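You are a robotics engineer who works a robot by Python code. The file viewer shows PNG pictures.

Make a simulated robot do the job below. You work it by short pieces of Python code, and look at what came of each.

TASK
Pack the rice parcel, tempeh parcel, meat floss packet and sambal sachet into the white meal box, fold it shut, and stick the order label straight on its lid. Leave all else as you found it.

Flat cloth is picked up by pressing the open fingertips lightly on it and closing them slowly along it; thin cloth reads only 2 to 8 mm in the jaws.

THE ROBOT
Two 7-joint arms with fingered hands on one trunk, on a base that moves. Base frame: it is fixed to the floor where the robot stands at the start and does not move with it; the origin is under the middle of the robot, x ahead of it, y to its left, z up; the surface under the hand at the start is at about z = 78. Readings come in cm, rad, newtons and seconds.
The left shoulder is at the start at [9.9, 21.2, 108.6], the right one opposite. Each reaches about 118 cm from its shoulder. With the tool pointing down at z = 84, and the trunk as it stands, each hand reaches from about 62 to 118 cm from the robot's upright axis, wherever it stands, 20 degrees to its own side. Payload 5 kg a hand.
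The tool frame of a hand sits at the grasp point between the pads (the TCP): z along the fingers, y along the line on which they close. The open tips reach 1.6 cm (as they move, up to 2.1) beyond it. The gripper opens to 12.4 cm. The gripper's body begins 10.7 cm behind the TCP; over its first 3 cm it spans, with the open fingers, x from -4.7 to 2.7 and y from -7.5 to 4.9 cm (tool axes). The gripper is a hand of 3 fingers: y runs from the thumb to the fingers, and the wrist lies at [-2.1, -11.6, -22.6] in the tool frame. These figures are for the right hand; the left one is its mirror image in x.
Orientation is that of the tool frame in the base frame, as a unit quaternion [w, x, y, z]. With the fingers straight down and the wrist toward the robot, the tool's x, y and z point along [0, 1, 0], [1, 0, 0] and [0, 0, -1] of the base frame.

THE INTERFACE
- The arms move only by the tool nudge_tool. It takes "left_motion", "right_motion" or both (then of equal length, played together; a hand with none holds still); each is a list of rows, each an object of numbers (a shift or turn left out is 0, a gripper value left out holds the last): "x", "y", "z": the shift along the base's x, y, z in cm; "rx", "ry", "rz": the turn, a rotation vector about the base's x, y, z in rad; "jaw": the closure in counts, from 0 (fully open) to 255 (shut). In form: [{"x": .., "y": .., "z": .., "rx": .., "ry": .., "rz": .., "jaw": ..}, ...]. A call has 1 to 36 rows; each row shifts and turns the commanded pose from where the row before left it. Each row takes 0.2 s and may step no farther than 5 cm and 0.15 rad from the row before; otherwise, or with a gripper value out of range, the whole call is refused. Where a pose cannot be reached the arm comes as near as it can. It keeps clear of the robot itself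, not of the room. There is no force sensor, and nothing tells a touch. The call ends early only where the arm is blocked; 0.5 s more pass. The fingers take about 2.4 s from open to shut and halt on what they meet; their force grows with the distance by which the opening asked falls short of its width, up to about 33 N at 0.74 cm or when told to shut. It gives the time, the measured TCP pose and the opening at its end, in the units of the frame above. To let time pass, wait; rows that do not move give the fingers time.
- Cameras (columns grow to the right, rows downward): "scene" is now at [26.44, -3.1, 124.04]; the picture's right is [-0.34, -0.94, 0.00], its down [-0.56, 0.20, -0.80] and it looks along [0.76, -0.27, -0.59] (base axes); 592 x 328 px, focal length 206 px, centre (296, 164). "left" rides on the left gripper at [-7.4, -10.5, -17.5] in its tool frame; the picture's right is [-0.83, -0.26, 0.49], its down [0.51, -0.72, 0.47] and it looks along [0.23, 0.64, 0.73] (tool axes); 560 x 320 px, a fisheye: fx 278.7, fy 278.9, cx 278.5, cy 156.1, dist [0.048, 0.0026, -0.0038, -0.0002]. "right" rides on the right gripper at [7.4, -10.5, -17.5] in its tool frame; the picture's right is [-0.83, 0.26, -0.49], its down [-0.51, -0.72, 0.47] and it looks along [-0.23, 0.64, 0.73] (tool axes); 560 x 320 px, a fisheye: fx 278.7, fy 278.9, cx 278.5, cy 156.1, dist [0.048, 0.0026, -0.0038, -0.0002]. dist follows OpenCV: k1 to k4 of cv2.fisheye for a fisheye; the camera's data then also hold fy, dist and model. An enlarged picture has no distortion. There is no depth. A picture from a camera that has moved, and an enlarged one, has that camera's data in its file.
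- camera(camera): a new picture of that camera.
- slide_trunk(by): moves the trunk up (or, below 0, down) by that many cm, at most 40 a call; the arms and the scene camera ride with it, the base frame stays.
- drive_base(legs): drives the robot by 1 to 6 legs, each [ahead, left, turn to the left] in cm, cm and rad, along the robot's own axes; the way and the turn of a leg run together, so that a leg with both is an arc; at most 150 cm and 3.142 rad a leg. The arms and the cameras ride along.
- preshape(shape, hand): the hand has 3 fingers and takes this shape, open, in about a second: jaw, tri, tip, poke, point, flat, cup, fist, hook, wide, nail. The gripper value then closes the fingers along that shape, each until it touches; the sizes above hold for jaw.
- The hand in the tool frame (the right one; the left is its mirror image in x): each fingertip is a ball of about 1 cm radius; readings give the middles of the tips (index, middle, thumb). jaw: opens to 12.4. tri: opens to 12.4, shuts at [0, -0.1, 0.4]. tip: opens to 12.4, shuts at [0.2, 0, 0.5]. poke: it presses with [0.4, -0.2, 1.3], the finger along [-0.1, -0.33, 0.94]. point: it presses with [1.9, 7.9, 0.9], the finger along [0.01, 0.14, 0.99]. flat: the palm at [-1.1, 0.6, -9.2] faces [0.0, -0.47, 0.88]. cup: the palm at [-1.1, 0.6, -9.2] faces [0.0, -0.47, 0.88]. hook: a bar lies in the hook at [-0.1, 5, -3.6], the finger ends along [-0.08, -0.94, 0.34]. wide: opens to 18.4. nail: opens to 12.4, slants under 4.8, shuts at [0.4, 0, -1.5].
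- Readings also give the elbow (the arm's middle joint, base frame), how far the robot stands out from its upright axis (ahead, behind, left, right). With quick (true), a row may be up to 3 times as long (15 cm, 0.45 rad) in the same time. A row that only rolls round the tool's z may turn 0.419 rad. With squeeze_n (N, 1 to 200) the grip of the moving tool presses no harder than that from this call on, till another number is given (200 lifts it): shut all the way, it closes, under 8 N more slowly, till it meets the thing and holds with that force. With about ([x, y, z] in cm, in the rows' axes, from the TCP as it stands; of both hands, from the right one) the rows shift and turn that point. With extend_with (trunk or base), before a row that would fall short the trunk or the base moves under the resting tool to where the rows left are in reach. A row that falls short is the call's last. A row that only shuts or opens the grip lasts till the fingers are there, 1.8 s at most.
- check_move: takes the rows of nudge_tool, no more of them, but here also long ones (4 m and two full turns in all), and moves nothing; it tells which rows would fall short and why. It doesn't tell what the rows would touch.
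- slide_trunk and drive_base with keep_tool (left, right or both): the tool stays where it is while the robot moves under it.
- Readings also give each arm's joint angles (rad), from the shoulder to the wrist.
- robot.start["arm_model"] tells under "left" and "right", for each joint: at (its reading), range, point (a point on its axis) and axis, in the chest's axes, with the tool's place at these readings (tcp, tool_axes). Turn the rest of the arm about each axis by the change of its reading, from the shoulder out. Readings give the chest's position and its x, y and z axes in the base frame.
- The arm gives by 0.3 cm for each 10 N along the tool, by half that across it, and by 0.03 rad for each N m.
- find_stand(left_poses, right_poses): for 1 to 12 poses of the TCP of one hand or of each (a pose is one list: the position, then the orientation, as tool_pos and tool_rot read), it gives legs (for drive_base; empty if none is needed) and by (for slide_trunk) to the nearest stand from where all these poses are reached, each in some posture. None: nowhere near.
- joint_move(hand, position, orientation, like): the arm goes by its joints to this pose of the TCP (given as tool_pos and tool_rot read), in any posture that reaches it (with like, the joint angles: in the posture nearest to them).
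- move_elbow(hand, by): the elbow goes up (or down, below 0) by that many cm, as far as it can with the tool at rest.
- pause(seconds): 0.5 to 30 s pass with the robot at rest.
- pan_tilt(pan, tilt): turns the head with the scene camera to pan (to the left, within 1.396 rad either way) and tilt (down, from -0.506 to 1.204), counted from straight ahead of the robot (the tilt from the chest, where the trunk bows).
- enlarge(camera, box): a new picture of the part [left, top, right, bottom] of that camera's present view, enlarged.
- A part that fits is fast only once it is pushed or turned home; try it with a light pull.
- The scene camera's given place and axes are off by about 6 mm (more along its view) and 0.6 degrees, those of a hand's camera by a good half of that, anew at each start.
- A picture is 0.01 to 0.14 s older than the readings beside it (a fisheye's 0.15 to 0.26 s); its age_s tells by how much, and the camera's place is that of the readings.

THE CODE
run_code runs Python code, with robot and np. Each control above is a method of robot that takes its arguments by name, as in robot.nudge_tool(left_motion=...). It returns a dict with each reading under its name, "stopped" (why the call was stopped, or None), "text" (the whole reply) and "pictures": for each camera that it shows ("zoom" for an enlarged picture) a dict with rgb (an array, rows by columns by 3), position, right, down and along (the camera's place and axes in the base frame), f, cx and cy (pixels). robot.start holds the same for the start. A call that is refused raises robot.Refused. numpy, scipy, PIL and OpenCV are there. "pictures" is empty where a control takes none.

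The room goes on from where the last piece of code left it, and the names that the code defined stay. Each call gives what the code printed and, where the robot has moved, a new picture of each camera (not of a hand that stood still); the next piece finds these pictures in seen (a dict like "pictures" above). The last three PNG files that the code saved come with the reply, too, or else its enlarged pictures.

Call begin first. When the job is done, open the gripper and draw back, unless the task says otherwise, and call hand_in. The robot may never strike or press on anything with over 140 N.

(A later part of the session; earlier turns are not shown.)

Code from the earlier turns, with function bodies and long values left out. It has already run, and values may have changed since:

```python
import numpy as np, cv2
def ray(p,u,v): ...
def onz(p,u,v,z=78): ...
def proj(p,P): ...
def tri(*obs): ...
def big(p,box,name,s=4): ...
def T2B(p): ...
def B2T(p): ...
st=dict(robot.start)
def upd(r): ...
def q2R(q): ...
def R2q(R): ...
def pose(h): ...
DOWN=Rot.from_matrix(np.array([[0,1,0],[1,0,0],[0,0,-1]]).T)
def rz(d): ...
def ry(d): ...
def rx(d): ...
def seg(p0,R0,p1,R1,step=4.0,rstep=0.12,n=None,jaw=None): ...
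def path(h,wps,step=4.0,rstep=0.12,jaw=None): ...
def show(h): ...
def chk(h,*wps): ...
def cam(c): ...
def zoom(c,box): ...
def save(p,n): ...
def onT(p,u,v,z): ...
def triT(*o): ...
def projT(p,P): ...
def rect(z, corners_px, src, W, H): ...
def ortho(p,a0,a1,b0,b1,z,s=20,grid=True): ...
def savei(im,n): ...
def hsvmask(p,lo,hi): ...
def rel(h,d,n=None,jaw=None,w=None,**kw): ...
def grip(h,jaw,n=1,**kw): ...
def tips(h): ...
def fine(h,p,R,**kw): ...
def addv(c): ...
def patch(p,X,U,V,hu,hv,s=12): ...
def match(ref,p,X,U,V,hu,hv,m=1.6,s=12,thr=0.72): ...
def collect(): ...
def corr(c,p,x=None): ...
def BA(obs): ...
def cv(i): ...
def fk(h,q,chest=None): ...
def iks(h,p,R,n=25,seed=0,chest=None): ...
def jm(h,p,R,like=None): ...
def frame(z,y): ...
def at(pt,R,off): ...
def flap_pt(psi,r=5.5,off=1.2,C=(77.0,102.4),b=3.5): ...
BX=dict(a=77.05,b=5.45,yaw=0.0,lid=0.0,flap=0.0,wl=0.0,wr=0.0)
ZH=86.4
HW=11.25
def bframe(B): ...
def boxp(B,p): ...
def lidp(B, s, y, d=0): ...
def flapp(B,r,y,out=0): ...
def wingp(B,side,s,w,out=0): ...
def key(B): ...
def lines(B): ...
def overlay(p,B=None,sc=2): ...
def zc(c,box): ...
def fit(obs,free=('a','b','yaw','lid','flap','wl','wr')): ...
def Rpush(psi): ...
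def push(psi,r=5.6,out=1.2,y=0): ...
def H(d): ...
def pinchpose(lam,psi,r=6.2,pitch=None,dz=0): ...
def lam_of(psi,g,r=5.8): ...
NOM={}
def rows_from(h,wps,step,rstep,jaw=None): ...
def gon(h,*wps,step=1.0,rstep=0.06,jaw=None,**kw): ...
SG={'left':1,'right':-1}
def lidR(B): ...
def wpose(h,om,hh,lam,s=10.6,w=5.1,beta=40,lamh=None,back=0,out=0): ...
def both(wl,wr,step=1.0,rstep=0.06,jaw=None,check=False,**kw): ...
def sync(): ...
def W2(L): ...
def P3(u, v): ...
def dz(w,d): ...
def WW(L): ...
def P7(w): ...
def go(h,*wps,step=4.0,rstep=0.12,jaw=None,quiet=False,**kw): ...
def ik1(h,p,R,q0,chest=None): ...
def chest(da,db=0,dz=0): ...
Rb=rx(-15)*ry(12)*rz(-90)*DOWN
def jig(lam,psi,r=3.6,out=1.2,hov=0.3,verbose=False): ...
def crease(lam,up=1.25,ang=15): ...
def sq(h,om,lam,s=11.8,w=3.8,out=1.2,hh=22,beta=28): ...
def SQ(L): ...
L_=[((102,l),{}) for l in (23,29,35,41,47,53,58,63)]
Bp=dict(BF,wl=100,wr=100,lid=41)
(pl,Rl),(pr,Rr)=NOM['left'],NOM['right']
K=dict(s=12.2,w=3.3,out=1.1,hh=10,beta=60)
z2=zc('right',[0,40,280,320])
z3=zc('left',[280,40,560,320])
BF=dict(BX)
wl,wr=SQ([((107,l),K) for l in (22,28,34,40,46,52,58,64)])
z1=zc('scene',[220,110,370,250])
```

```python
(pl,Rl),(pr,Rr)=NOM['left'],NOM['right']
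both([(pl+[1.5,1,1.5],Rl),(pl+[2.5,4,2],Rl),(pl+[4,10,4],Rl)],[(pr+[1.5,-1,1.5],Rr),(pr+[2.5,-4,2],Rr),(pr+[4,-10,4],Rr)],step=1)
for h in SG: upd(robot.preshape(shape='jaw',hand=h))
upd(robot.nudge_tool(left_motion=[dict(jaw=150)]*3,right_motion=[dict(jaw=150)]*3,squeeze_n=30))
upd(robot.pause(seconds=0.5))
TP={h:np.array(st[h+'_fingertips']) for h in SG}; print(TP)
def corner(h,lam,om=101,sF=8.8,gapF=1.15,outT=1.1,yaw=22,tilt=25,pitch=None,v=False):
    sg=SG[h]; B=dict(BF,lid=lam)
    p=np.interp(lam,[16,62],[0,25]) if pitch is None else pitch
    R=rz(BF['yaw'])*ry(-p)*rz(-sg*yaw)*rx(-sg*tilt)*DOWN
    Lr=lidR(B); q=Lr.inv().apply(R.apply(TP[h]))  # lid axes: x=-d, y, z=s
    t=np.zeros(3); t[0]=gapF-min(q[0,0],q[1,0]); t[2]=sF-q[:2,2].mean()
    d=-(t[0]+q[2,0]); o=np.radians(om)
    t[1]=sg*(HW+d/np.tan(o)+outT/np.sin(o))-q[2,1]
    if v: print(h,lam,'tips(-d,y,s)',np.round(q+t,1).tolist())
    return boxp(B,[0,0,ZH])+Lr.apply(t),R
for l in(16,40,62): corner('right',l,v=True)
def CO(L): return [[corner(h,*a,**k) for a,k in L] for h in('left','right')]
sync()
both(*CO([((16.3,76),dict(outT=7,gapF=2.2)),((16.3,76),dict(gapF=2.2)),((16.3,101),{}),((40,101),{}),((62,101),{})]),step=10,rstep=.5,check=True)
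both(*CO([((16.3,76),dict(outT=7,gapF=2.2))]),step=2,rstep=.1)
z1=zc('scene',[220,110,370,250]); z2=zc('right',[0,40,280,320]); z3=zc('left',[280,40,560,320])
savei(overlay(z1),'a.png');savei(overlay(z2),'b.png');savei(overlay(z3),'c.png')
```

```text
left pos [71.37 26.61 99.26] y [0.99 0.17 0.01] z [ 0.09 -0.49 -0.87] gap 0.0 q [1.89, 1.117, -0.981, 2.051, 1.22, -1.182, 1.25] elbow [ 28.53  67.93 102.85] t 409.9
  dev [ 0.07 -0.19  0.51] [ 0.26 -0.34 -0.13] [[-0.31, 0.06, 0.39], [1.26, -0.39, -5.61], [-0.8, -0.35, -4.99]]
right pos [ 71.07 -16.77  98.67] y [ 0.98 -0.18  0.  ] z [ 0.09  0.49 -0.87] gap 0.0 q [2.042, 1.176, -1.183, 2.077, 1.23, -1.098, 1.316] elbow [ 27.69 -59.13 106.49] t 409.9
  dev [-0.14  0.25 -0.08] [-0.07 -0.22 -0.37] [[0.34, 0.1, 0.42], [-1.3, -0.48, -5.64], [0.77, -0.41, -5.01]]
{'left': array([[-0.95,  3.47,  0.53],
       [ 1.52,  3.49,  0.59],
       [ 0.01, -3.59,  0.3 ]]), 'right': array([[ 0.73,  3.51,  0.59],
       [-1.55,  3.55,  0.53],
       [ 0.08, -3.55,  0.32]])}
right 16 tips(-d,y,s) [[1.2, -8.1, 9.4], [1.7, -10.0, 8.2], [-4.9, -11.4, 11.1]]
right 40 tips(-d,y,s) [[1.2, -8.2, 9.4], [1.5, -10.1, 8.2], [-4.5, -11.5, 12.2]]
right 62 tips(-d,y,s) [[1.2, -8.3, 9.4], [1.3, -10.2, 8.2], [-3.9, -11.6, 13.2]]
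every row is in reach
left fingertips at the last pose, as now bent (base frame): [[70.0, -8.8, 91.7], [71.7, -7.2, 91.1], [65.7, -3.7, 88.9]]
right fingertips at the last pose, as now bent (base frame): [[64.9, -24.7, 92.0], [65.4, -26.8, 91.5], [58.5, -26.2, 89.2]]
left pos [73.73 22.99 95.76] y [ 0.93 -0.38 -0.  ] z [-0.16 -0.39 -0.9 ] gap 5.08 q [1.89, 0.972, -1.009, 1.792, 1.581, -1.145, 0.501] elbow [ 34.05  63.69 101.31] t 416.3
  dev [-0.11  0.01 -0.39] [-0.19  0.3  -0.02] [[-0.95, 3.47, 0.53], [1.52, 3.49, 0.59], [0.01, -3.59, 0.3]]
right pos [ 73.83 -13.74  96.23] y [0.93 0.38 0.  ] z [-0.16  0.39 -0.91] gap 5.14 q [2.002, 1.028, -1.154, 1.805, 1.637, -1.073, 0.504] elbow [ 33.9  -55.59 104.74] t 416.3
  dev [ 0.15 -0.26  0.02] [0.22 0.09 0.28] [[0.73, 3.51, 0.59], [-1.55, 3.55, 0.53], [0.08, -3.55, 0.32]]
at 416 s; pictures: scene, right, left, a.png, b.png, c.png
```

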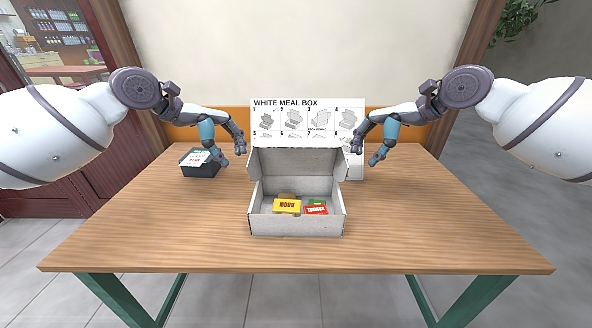

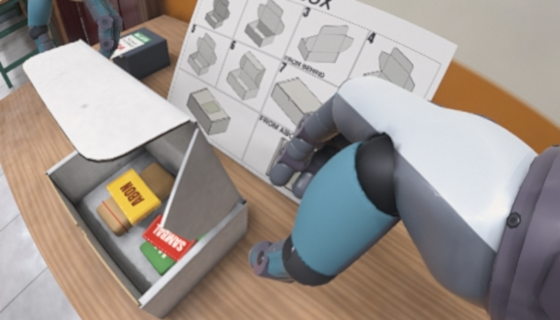

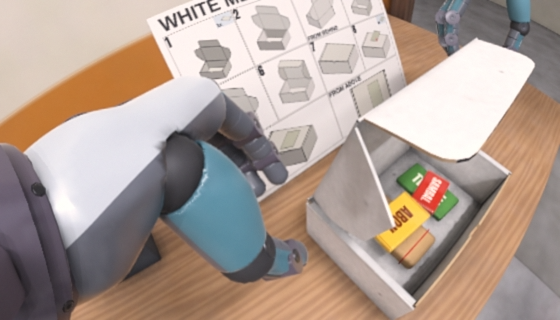

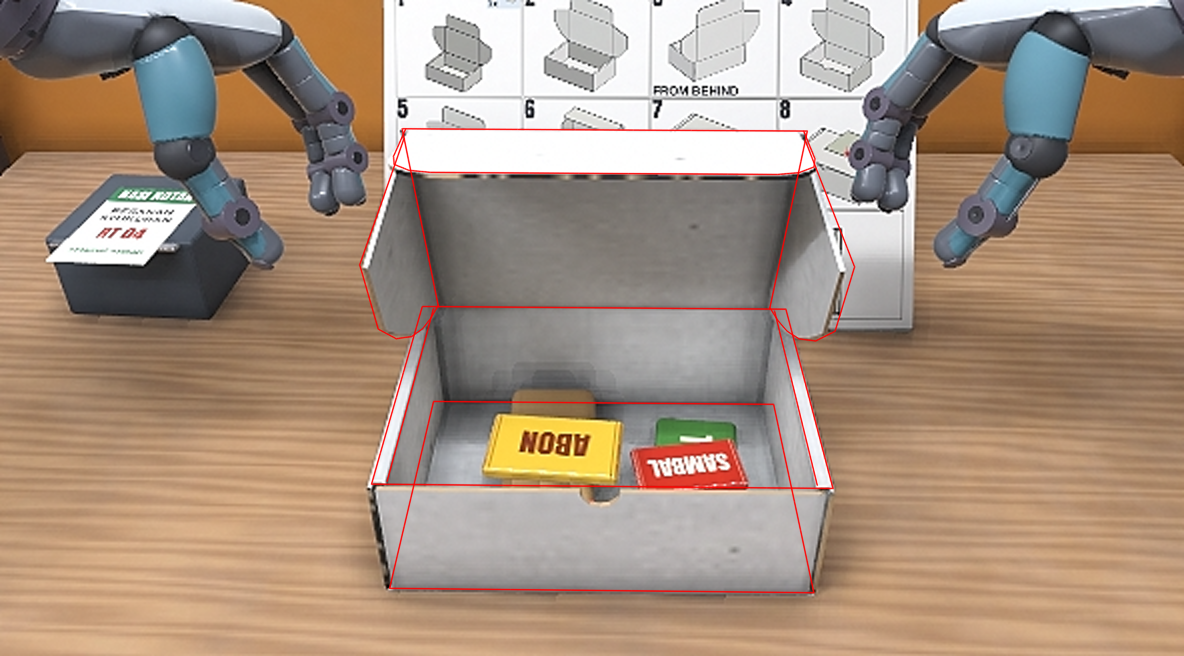

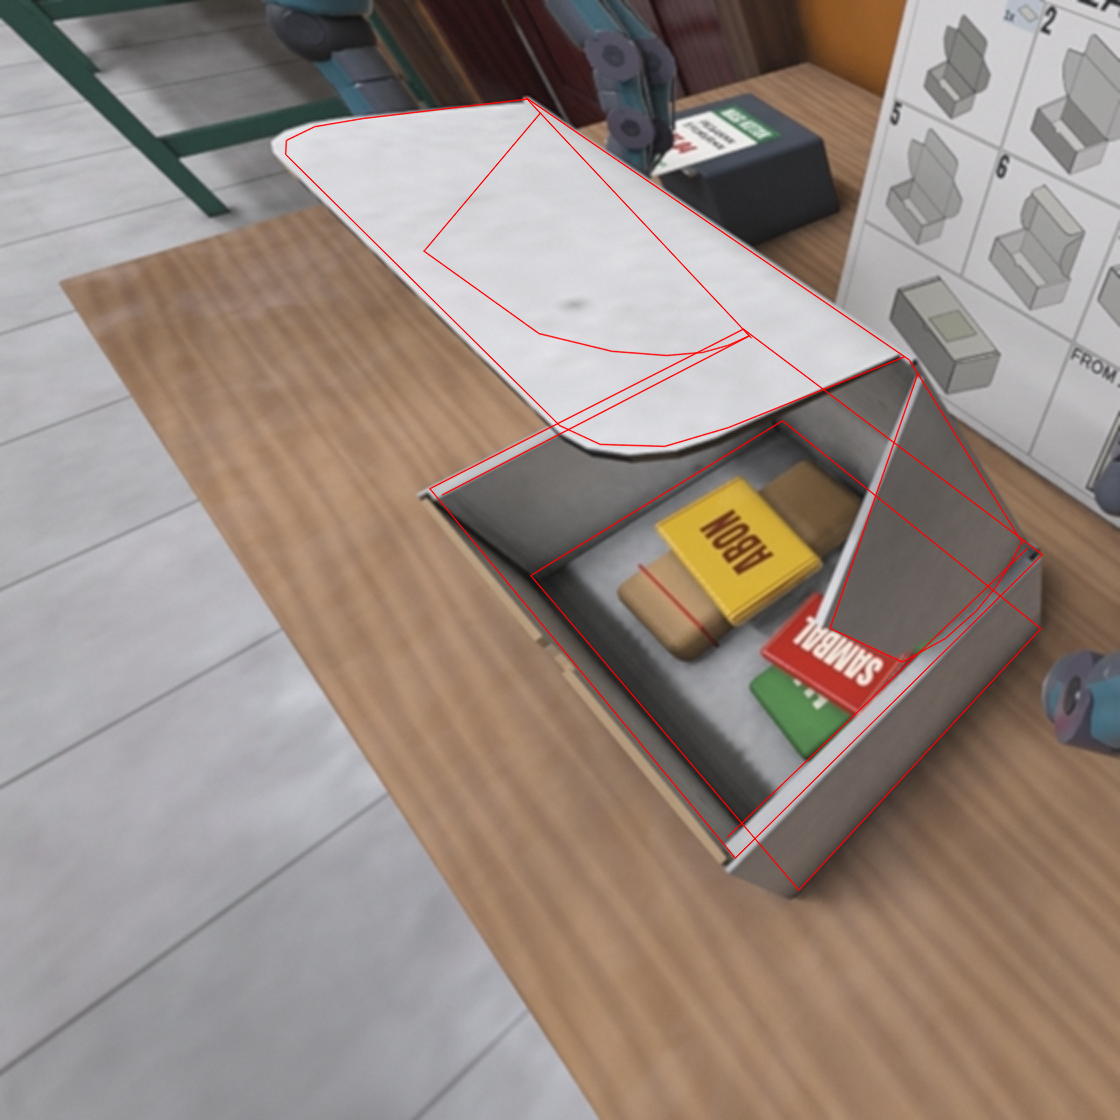

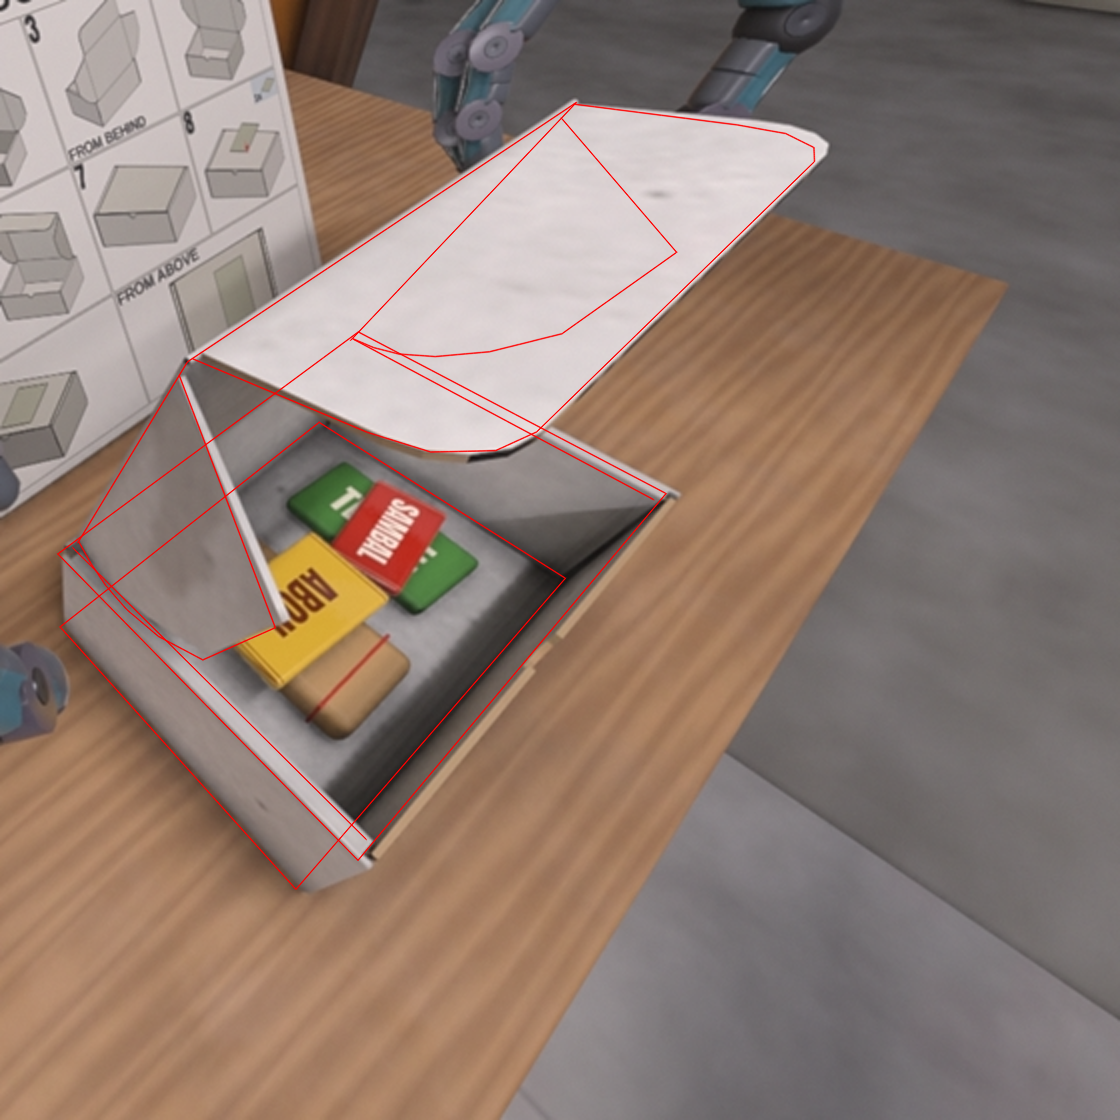

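```python
sync()
both(*CO([((16.3,76),dict(outT=2.0,gapF=1.9))]),step=1.2)
sync()
both(*CO([((16.3,76),dict(outT=1.2,gapF=1.6)),((16.3,88),dict(gapF=1.5)),((16.3,101),dict(gapF=1.3))]),step=0.4)
both(*CO([((l,101),{}) for l in (20,25,30,36)]),step=0.5)
z1=zc('scene',[220,110,370,250]);savei(overlay(z1,dict(BF,wl=100,wr=100,lid=36)),'a.png')
```

```text
left pos [73.52 17.94 96.29] y [ 0.93 -0.38  0.01] z [-0.15 -0.39 -0.91] gap 5.08 q [1.915, 0.904, -1.031, 1.827, 1.503, -1.15, 0.606] elbow [ 36.82  61.75 101.45] t 417.9
  dev [-0.02  0.04  0.22] [ 0.11 -0.23 -0.1 ] [[-0.95, 3.47, 0.53], [1.52, 3.49, 0.59], [0.01, -3.59, 0.3]]
right pos [73.43 -8.24 96.4 ] y [0.93 0.37 0.  ] z [-0.15  0.39 -0.91] gap 5.14 q [2.032, 0.962, -1.194, 1.843, 1.553, -1.066, 0.637] elbow [ 36.28 -53.43 104.72] t 417.9
  dev [0.03 0.16 0.27] [-0.14  0.1  -0.28] [[0.73, 3.51, 0.59], [-1.55, 3.55, 0.53], [0.08, -3.55, 0.32]]
left pos [73.14 15.05 95.78] y [ 0.93 -0.38  0.  ] z [-0.15 -0.39 -0.91] gap 5.09 q [1.911, 0.867, -1.042, 1.848, 1.457, -1.148, 0.663] elbow [ 38.05  60.69 100.91] t 420.1
  dev [ 0.17  0.02 -0.12] [ 0.22 -0.15 -0.06] [[-0.95, 3.47, 0.53], [1.52, 3.49, 0.59], [0.11, -3.67, 0.27]]
right pos [72.74 -5.61 95.83] y [0.93 0.37 0.  ] z [-0.16  0.39 -0.91] gap 5.15 q [2.026, 0.929, -1.197, 1.868, 1.513, -1.065, 0.686] elbow [ 37.73 -52.39 104.71] t 420.1
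  dev [-0.1  -0.11 -0.13] [-0.38  0.    0.13] [[0.73, 3.51, 0.59], [-1.55, 3.55, 0.53], [-0.13, -3.69, 0.36]]
left pos [69.82 15.19 94.22] y [ 0.91 -0.38  0.17] z [ 0.01 -0.39 -0.92] gap 5.0 q [1.848, 0.97, -1.047, 2.039, 1.288, -0.998, 0.726] elbow [34.02 63.75 99.81] t 422.5
  dev [ 0.06  0.12 -0.07] [ 0.16  0.33 -0.25] [[-0.88, 3.6, 0.52], [1.52, 3.49, 0.59], [-0.01, -3.61, 0.35]]
right pos [69.65 -5.74 94.19] y [0.91 0.37 0.18] z [ 0.02  0.39 -0.92] gap 5.19 q [1.972, 1.031, -1.21, 2.063, 1.293, -0.911, 0.778] elbow [ 33.72 -55.53 103.56] t 422.5
  dev [ 0.02 -0.2  -0.15] [-0.35 -0.24  0.08] [[0.96, 3.58, 0.55], [-1.55, 3.55, 0.53], [0.02, -3.77, 0.26]]
at 423 s; pictures: scene, right, left, a.png
```

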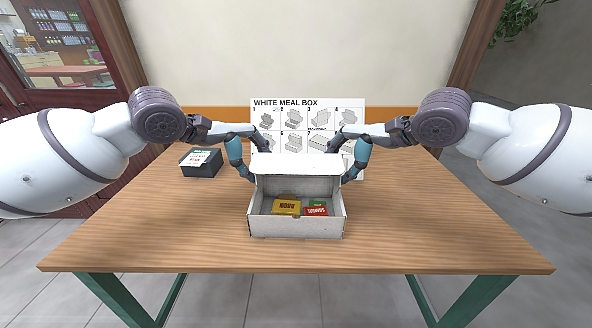

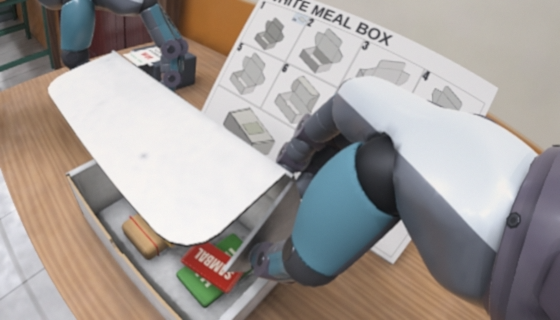

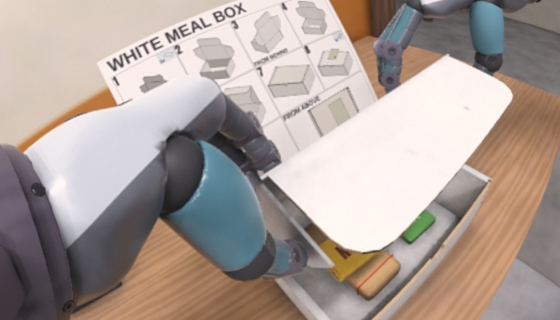

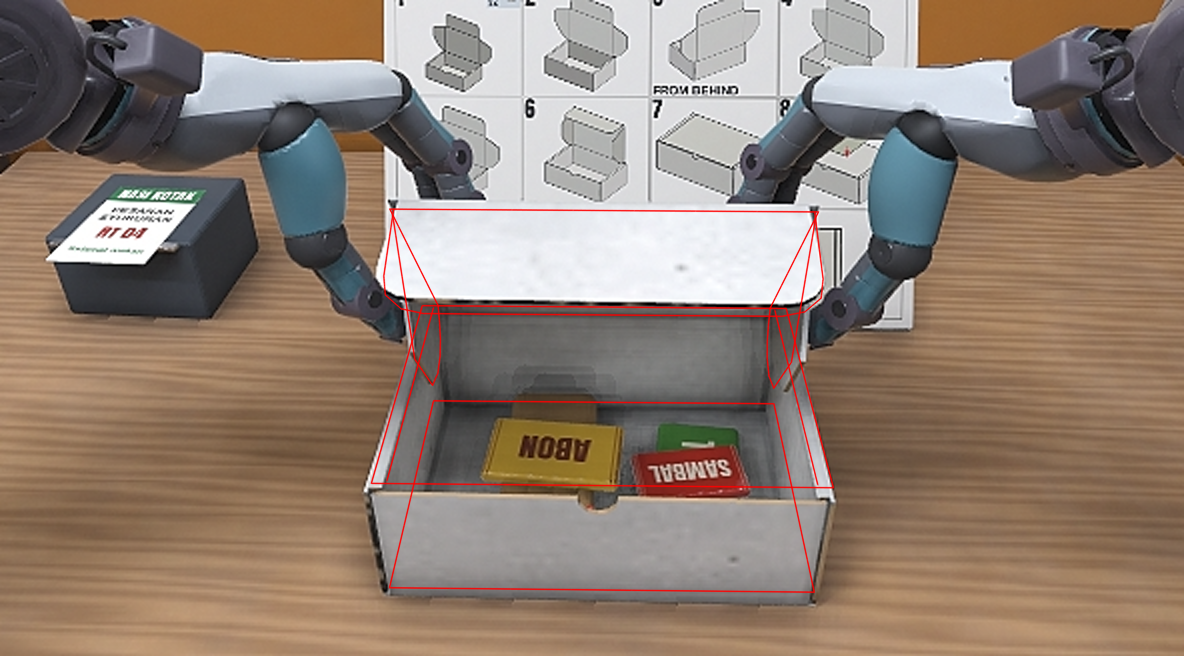

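```python
BF.update(a=76.7,b=4.75)
both(*CO([((l,101),{}) for l in (38,44,50,56,62)]),step=0.5)
z1=zc('scene',[220,110,370,250]);savei(overlay(z1,dict(BF,wl=100,wr=100,lid=62)),'a.png')
z2=zc('right',[0,40,300,320]);savei(overlay(z2,dict(BF,wl=100,wr=100,lid=62)),'b.png')
```

```text
left pos [66.24 15.27 90.67] y [ 0.84 -0.38  0.39] z [ 0.24 -0.39 -0.89] gap 5.18 q [1.677, 1.075, -1.03, 2.239, 0.911, -0.805, 0.852] elbow [28.55 66.42 97.58] t 425.9
  dev [-0.07  0.12 -0.09] [ 0.15  0.08 -0.23] [[-0.88, 3.52, 0.47], [1.61, 3.62, 0.53], [0.03, -3.6, 0.29]]
right pos [66.19 -5.82 90.58] y [0.84 0.38 0.39] z [ 0.24  0.39 -0.89] gap 5.14 q [1.824, 1.134, -1.211, 2.251, 0.878, -0.731, 0.946] elbow [ 28.54 -58.21 101.14] t 425.9
  dev [ 0.02 -0.11 -0.23] [0.11 0.11 0.26] [[0.94, 3.54, 0.51], [-1.55, 3.55, 0.53], [-0.08, -3.59, 0.36]]
at 426 s; pictures: scene, right, left, a.png, b.png
```

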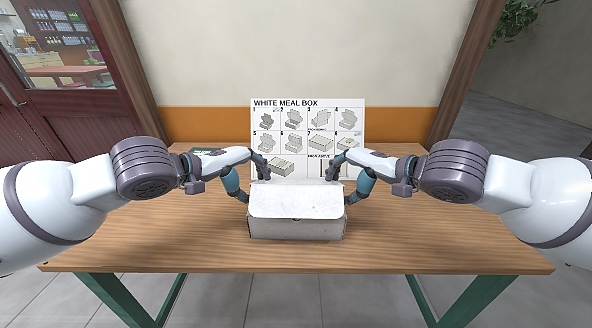

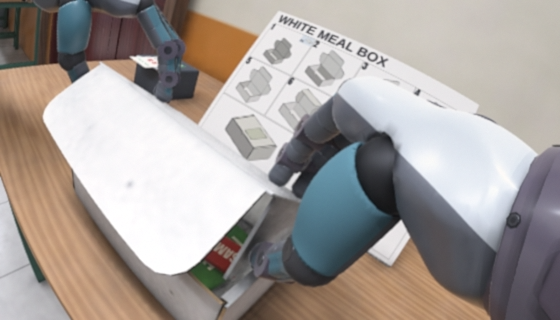

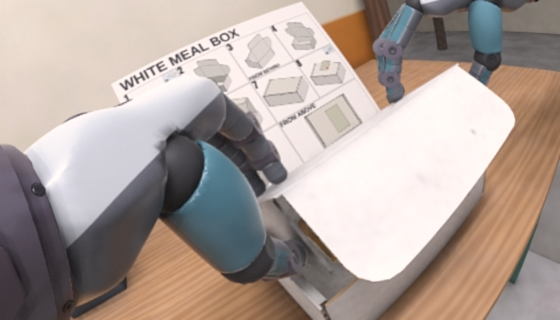

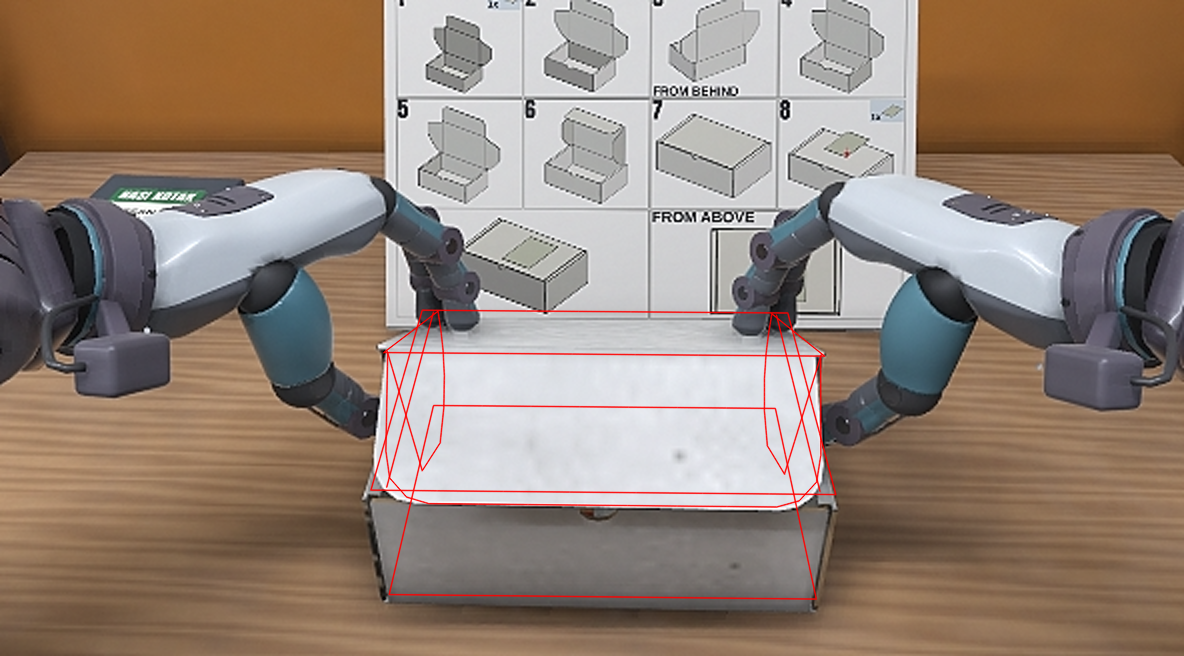

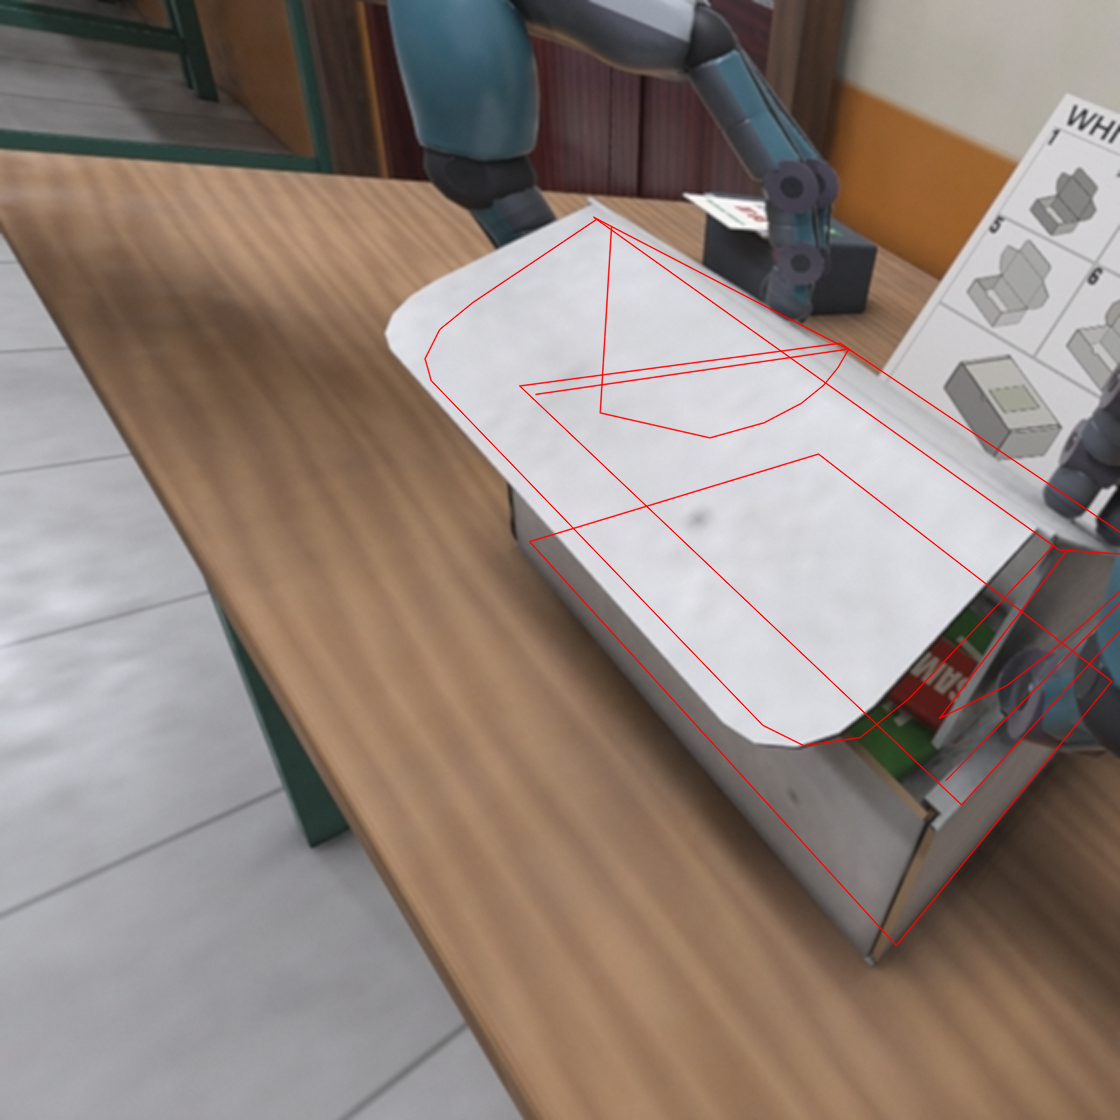

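```python
(pl,Rl),(pr,Rr)=NOM['left'],NOM['right']
both([(pl+[0,1.0,0],Rl)],[(pr+[0,-1.0,0],Rr)],step=0.4)
pr=NOM['right'][0]
gon('right',(pr+[0.6,-0.5,1.5],Rr),(pr+[1,-3,6],Rr),step=1)
go('right',([67,-9,102],rz(8)*DOWN),jaw=130)
z1=zc('scene',[220,110,370,250]); z2=zc('right',[0,40,300,320]); z3=zc('left',[260,40,560,320])
save(z1,'a.png');save(z2,'b.png');save(z3,'c.png')
```

```text
left pos [66.28 16.21 90.63] y [ 0.84 -0.38  0.39] z [ 0.23 -0.39 -0.89] gap 4.95 q [1.674, 1.096, -1.026, 2.232, 0.935, -0.785, 0.829] elbow [27.84 67.12 97.72] t 427.1
  dev [-0.02  0.06 -0.13] [ 0.07  0.17 -0.25] [[-0.9, 3.48, 0.47], [1.63, 3.51, 0.47], [-0.07, -3.6, 0.41]]
right pos [66.05 -6.88 90.68] y [0.84 0.37 0.39] z [ 0.23  0.39 -0.89] gap 5.05 q [1.824, 1.155, -1.21, 2.251, 0.902, -0.717, 0.925] elbow [ 27.94 -58.67 101.47] t 427.1
  dev [-0.12 -0.18 -0.13] [0.05 0.28 0.19] [[0.74, 3.49, 0.38], [-1.55, 3.55, 0.53], [0.07, -3.63, 0.46]]
right pos [67.12 -9.6  96.36] y [0.84 0.38 0.39] z [ 0.23  0.39 -0.89] gap 4.88 q [1.918, 1.196, -1.182, 2.215, 1.107, -0.737, 0.799] elbow [ 26.79 -59.82 104.46] t 429.2
  dev [-0.05  0.1  -0.45] [0.09 0.39 0.22] [[0.81, 3.5, 0.56], [-1.55, 3.55, 0.53], [0.07, -3.63, 0.46]]
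right pos [ 66.8   -9.41 101.93] y [0.99 0.14 0.01] z [ 0.01 -0.   -1.  ] gap 5.8 q [2.225, 0.902, -1.232, 2.103, 1.199, -1.543, 1.019] elbow [ 38.7  -51.66 110.99] t 430.7
at 431 s; pictures: scene, right, left, a.png, b.png, c.png
```

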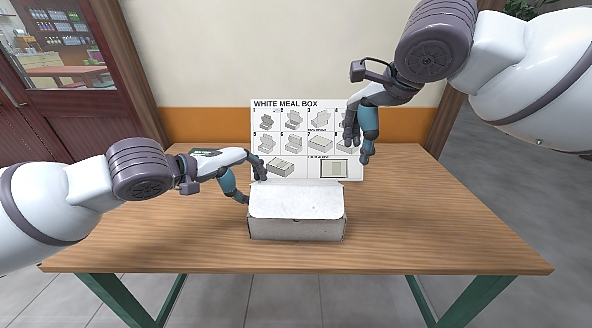

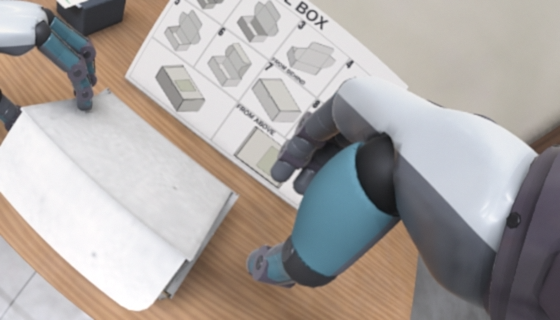

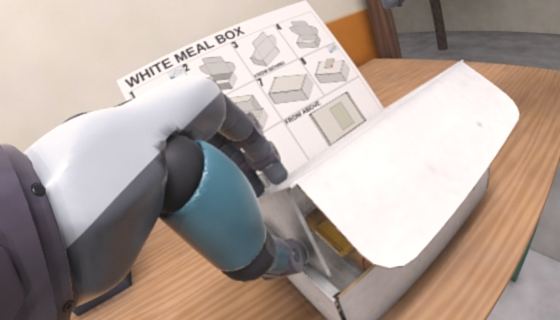

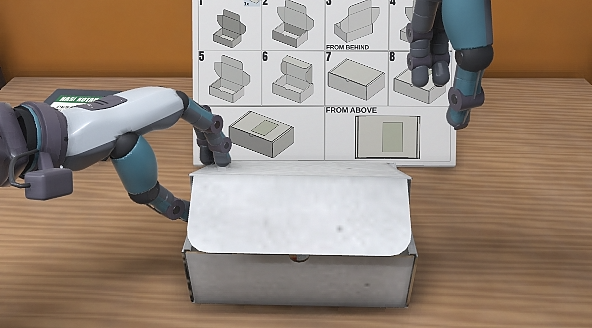

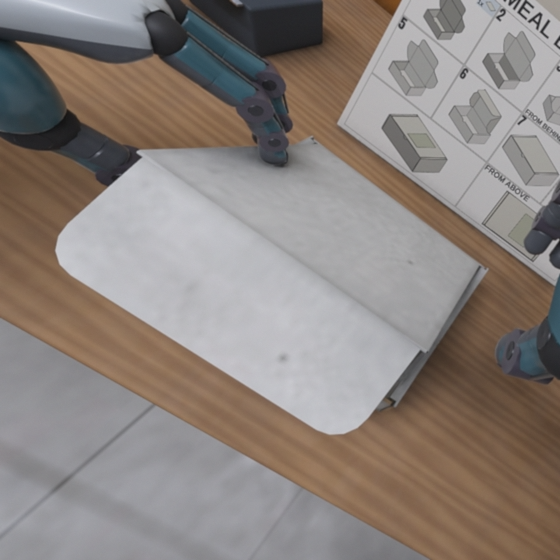

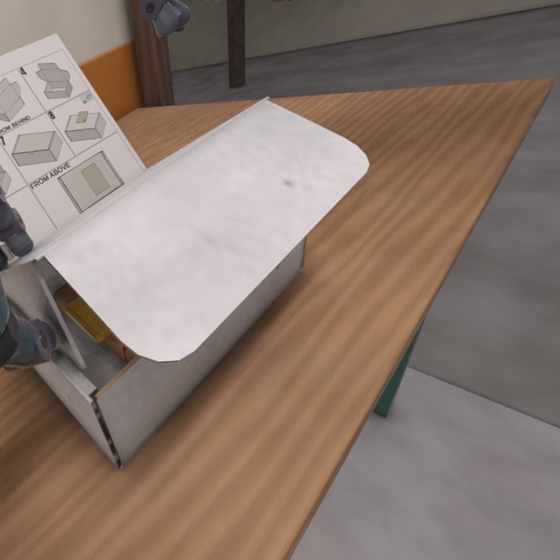

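```python
BX.update(a=76.2,lid=59,wl=92,wr=87)
fit([(z1,dict(FLt=(181,249),FRt=(418,254),FLb=(192,302),FRb=(407,307),lidTL=(190,175),lidTR=(411,176),hR=(394,164),fTL=(212,254),fTR=(388,256))),(z2,dict(lidTL=(138,151),lidTR=(426,352),hL=(313,139),hR=(484,268),FRt=(393,406),fL=(57,245),fR=(330,435))),(z3,dict(lidTL=(40,258),lidTR=(268,98),FLt=(92,397),FLb=(120,469),FRb=(304,268),fL=(160,361),fR=(369,162)))],free=('a','b','yaw','lid','flap'))
savei(overlay(z2),'b.png');savei(overlay(z3),'c.png')
```

```text
{'a': 75.8, 'b': 4.3, 'yaw': -1.5, 'lid': 59.3, 'flap': 63.9, 'wl': 92, 'wr': 87} res [  4   1   2   3   3   0   2   2   3  -1   2   3   2  -1  -4  -4   6  -1   1   1  -2  -1   0  -4   1  -2   2  -2  -1  -1  21  -4   0   3   5   2  -1   4   1
   0   2   5 -10   6   0  -5]
at 431 s; pictures: b.png, c.png
```

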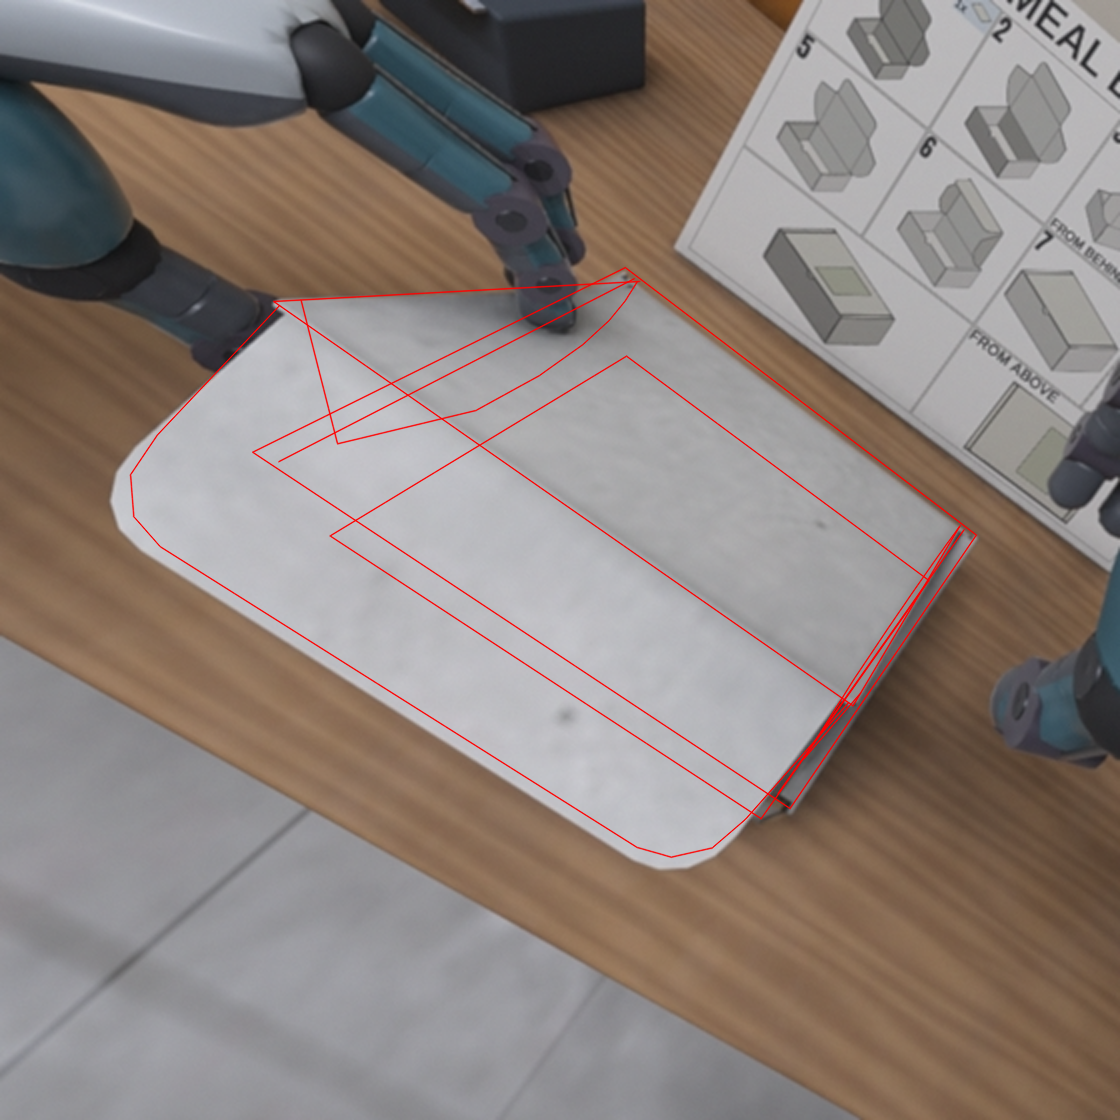

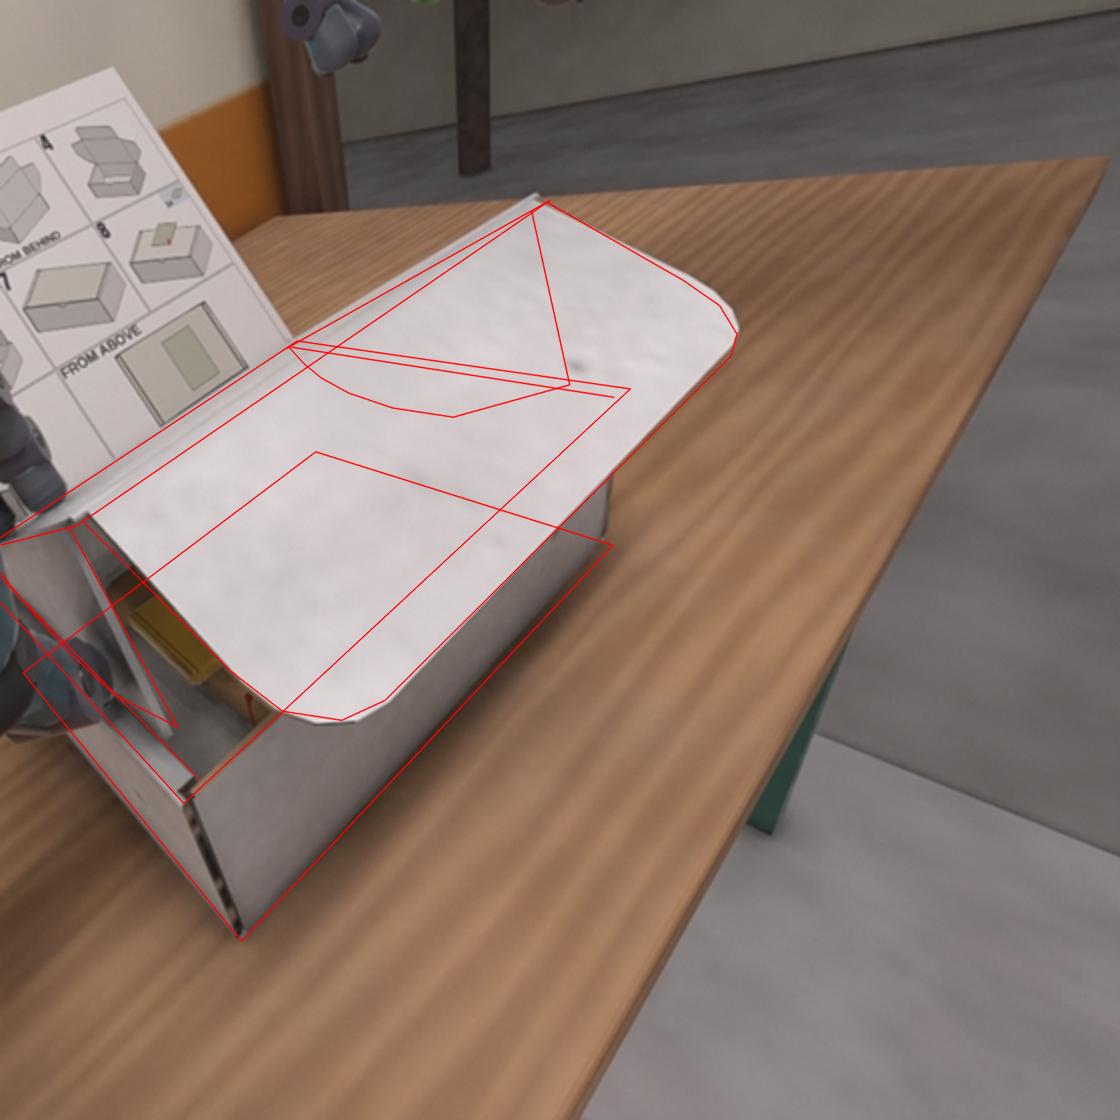

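```python
BF=dict(BX)
w=jig(58,64,hov=0.0,verbose=True)
go('right',(w[0]+[0,0,5],w[1]),step=2.5)
fine('right',w[0]+[0,0,1.0],w[1],step=1.2)
NOM['right']=(w[0]+[0,0,1.0],w[1])
gon('right',w,step=0.5)
pl,Rl=NOM['left']
gon('left',(pl+[0.6,0.5,1.5],Rl),(pl+[1,4,5],Rl),step=0.8)
go('left',([70,28,98],rz(-40)*DOWN),step=3)
z1=zc('scene',[220,110,370,250]); z3=zc('left',[280,0,560,280])
savei(overlay(z1),'a.png');savei(overlay(z3),'c.png')
```

```text
58 64 T [58.61  6.11 93.99] s 11.6 pitch 0 tip [-19.92   0.51   4.5 ]
right pos [62.57  6.26 99.86] y [ 1.   -0.03 -0.  ] z [-0. -0. -1.] gap 5.8 q [2.274, 0.562, -1.323, 2.122, 1.119, -1.773, 1.484] elbow [ 48.69 -38.66 112.24] t 432.6
right pos [62.67  6.13 95.31] y [ 1.   -0.03 -0.  ] z [-0. -0. -1.] gap 5.8 q [2.213, 0.574, -1.365, 2.147, 1.044, -1.74, 1.503] elbow [ 48.45 -39.14 109.96] t 434.6
right pos [62.57  6.09 94.45] y [ 1.   -0.03  0.  ] z [ 0.  0. -1.] gap 5.8 q [2.197, 0.581, -1.37, 2.159, 1.021, -1.73, 1.511] elbow [ 48.15 -39.48 109.19] t 435.7
  dev [-0.11  0.08  0.11] [ 0.28 -0.21  0.  ] [[0.85, 3.86, 0.58], [-1.47, 3.98, 0.49], [0.0, -4.12, 0.38]]
left pos [67.52 20.17 95.56] y [ 0.84 -0.38  0.39] z [ 0.23 -0.39 -0.89] gap 4.92 q [1.745, 1.157, -0.993, 2.189, 1.131, -0.782, 0.703] elbow [ 25.98  68.61 100.53] t 438.1
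  dev [ 0.21  0.02 -0.2 ] [ 0.07  0.2  -0.15] [[-0.86, 3.52, 0.56], [1.5, 3.58, 0.48], [-0.05, -3.63, 0.47]]
left pos [69.87 28.03 98.23] y [ 0.77 -0.64  0.  ] z [ 0.01 -0.   -1.  ] gap 4.92 q [2.019, 1.047, -1.07, 1.92, 1.504, -1.279, 0.148] elbow [ 32.2   65.87 105.23] t 439.6
at 440 s; pictures: scene, right, left, a.png, c.png
```

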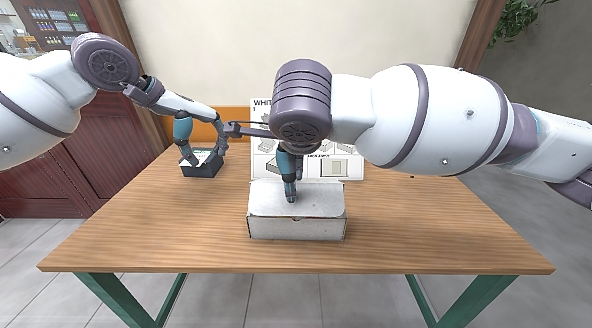

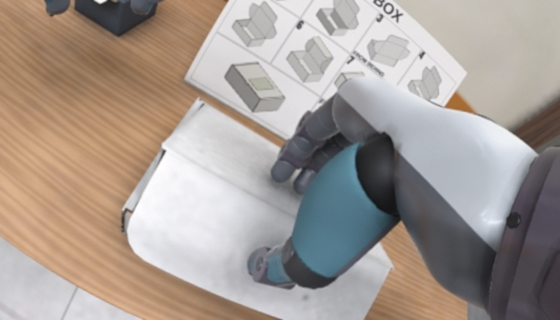

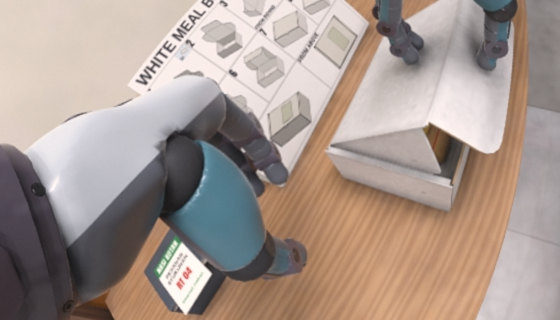

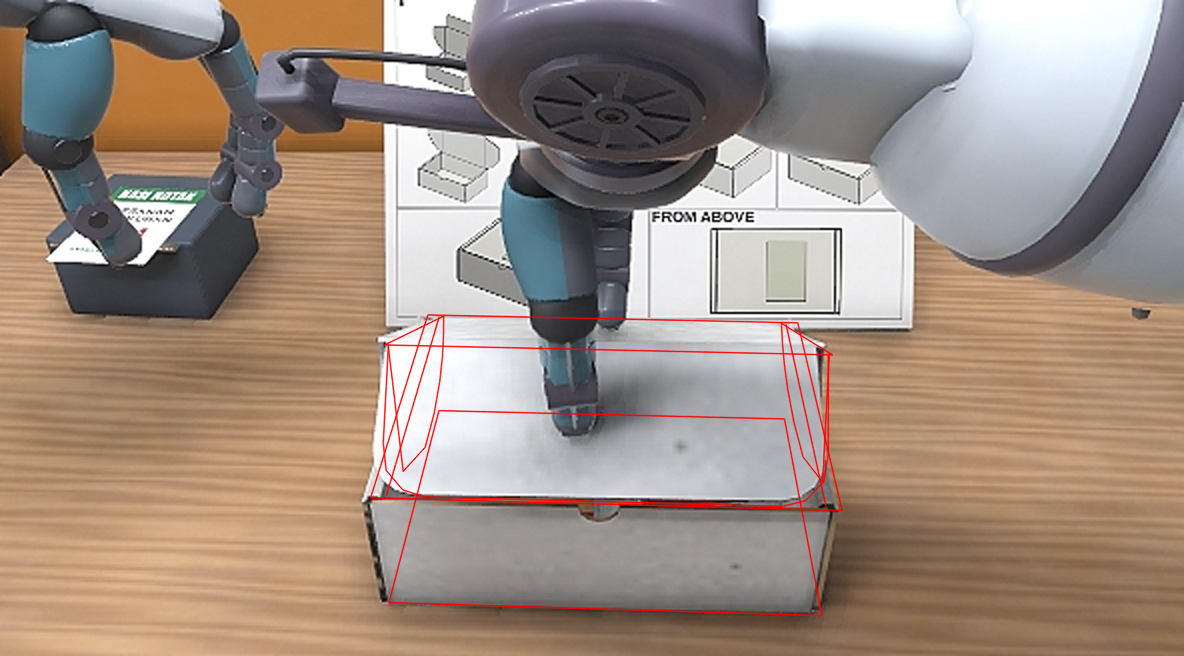

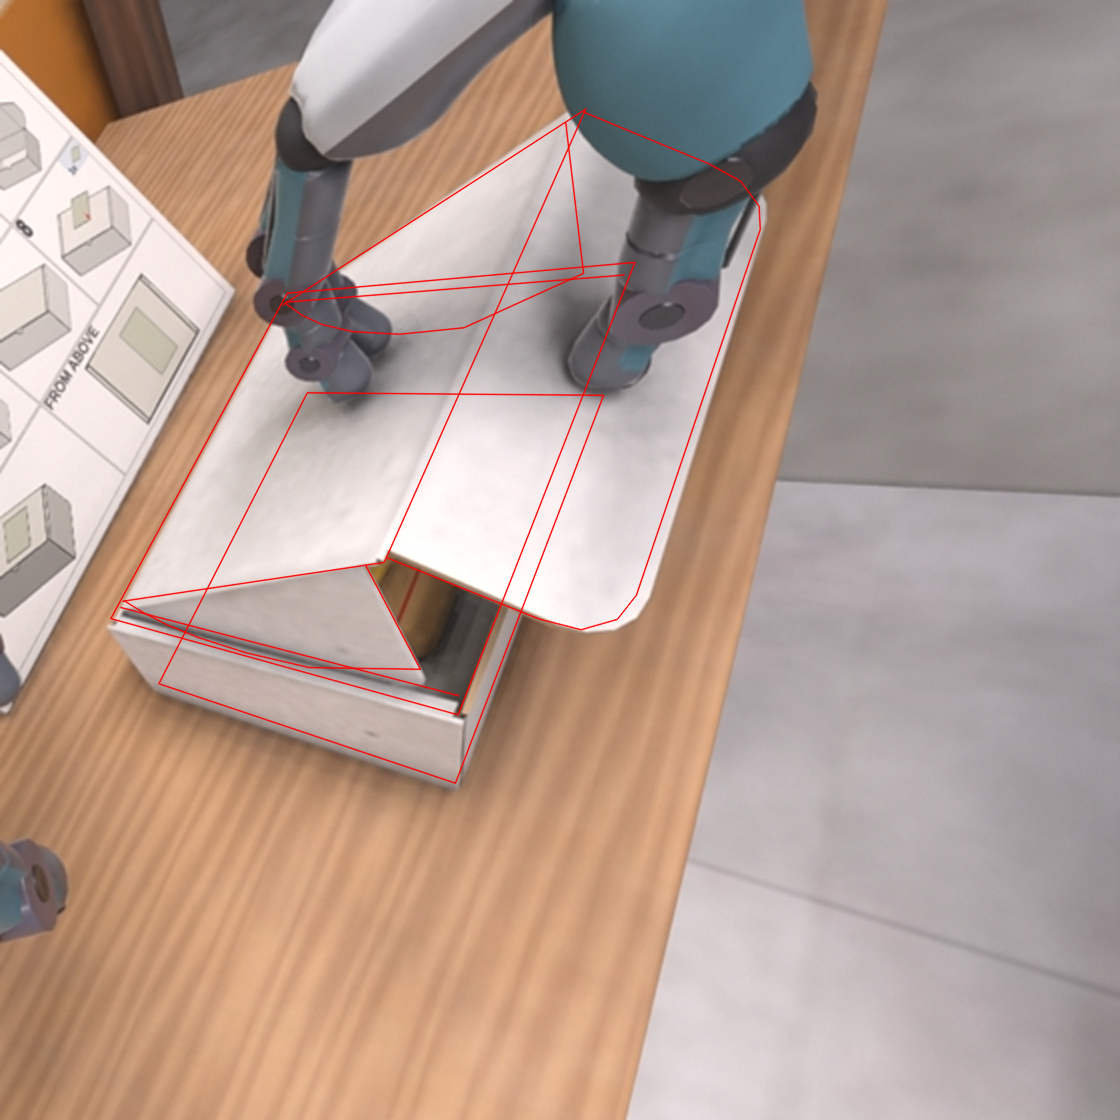

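```python
upd(robot.preshape(shape='jaw',hand='left')); upd(robot.preshape(shape='poke',hand='left')); upd(robot.pause(seconds=0.5))
tipL=np.array(st['left_fingertips'][0]); print(st['left_fingertips'])
w=[at([78,30,95],rz(-75)*DOWN,tipL),at([80.5,24,91],Rb,tipL),at([80,6.1,88],Rb,tipL),at([79,6.1,83.3],Rb,tipL)]
chk('left',*w)
go('left',*w,step=2.5)
fine('left',*at([77.6,6.1,83.3],Rb,tipL),step=0.5)
print(tips('left')[0]); show('right')
z1=zc('scene',[220,110,370,250]); z3=zc('left',[260,20,560,320]); z2=zc('right',[60,40,340,320])
savei(overlay(z1),'a.png');savei(overlay(z2),'b.png');savei(overlay(z3),'c.png')
```

```text
[[-0.21, 1.37, 0.71], [1.26, -0.52, -5.63], [-5.14, 4.52, -3.76]]
every row is in reach
left fingertips at the last pose, as now bent (base frame): [[77.1, -18.2, 83.2], [80.8, -15.9, 88.4], [72.9, -18.6, 89.1]]
left pos [79.56  7.84 83.63] y [-0.   -0.97  0.25] z [-0.21 -0.25 -0.95] gap 0.0 q [1.848, 0.471, -1.058, 1.164, 2.004, -1.407, -0.958] elbow [47.98 45.18 95.38] t 447.3
left pos [77.81  7.51 83.6 ] y [ 0.   -0.96  0.26] z [-0.21 -0.26 -0.94] gap 0.0 q [1.827, 0.499, -1.047, 1.237, 2.0, -1.381, -0.918] elbow [46.83 46.59 94.38] t 449.4
[77.49  5.92 83.44]
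right pos [62.53  6.1  94.45] y [ 1.   -0.03  0.  ] z [ 0.    0.01 -1.  ] gap 6.06 q [2.206, 0.583, -1.381, 2.159, 1.023, -1.721, 1.517] elbow [ 48.2  -39.5  109.54] t 449.4
at 449 s; pictures: scene, left, a.png, b.png, c.png
```

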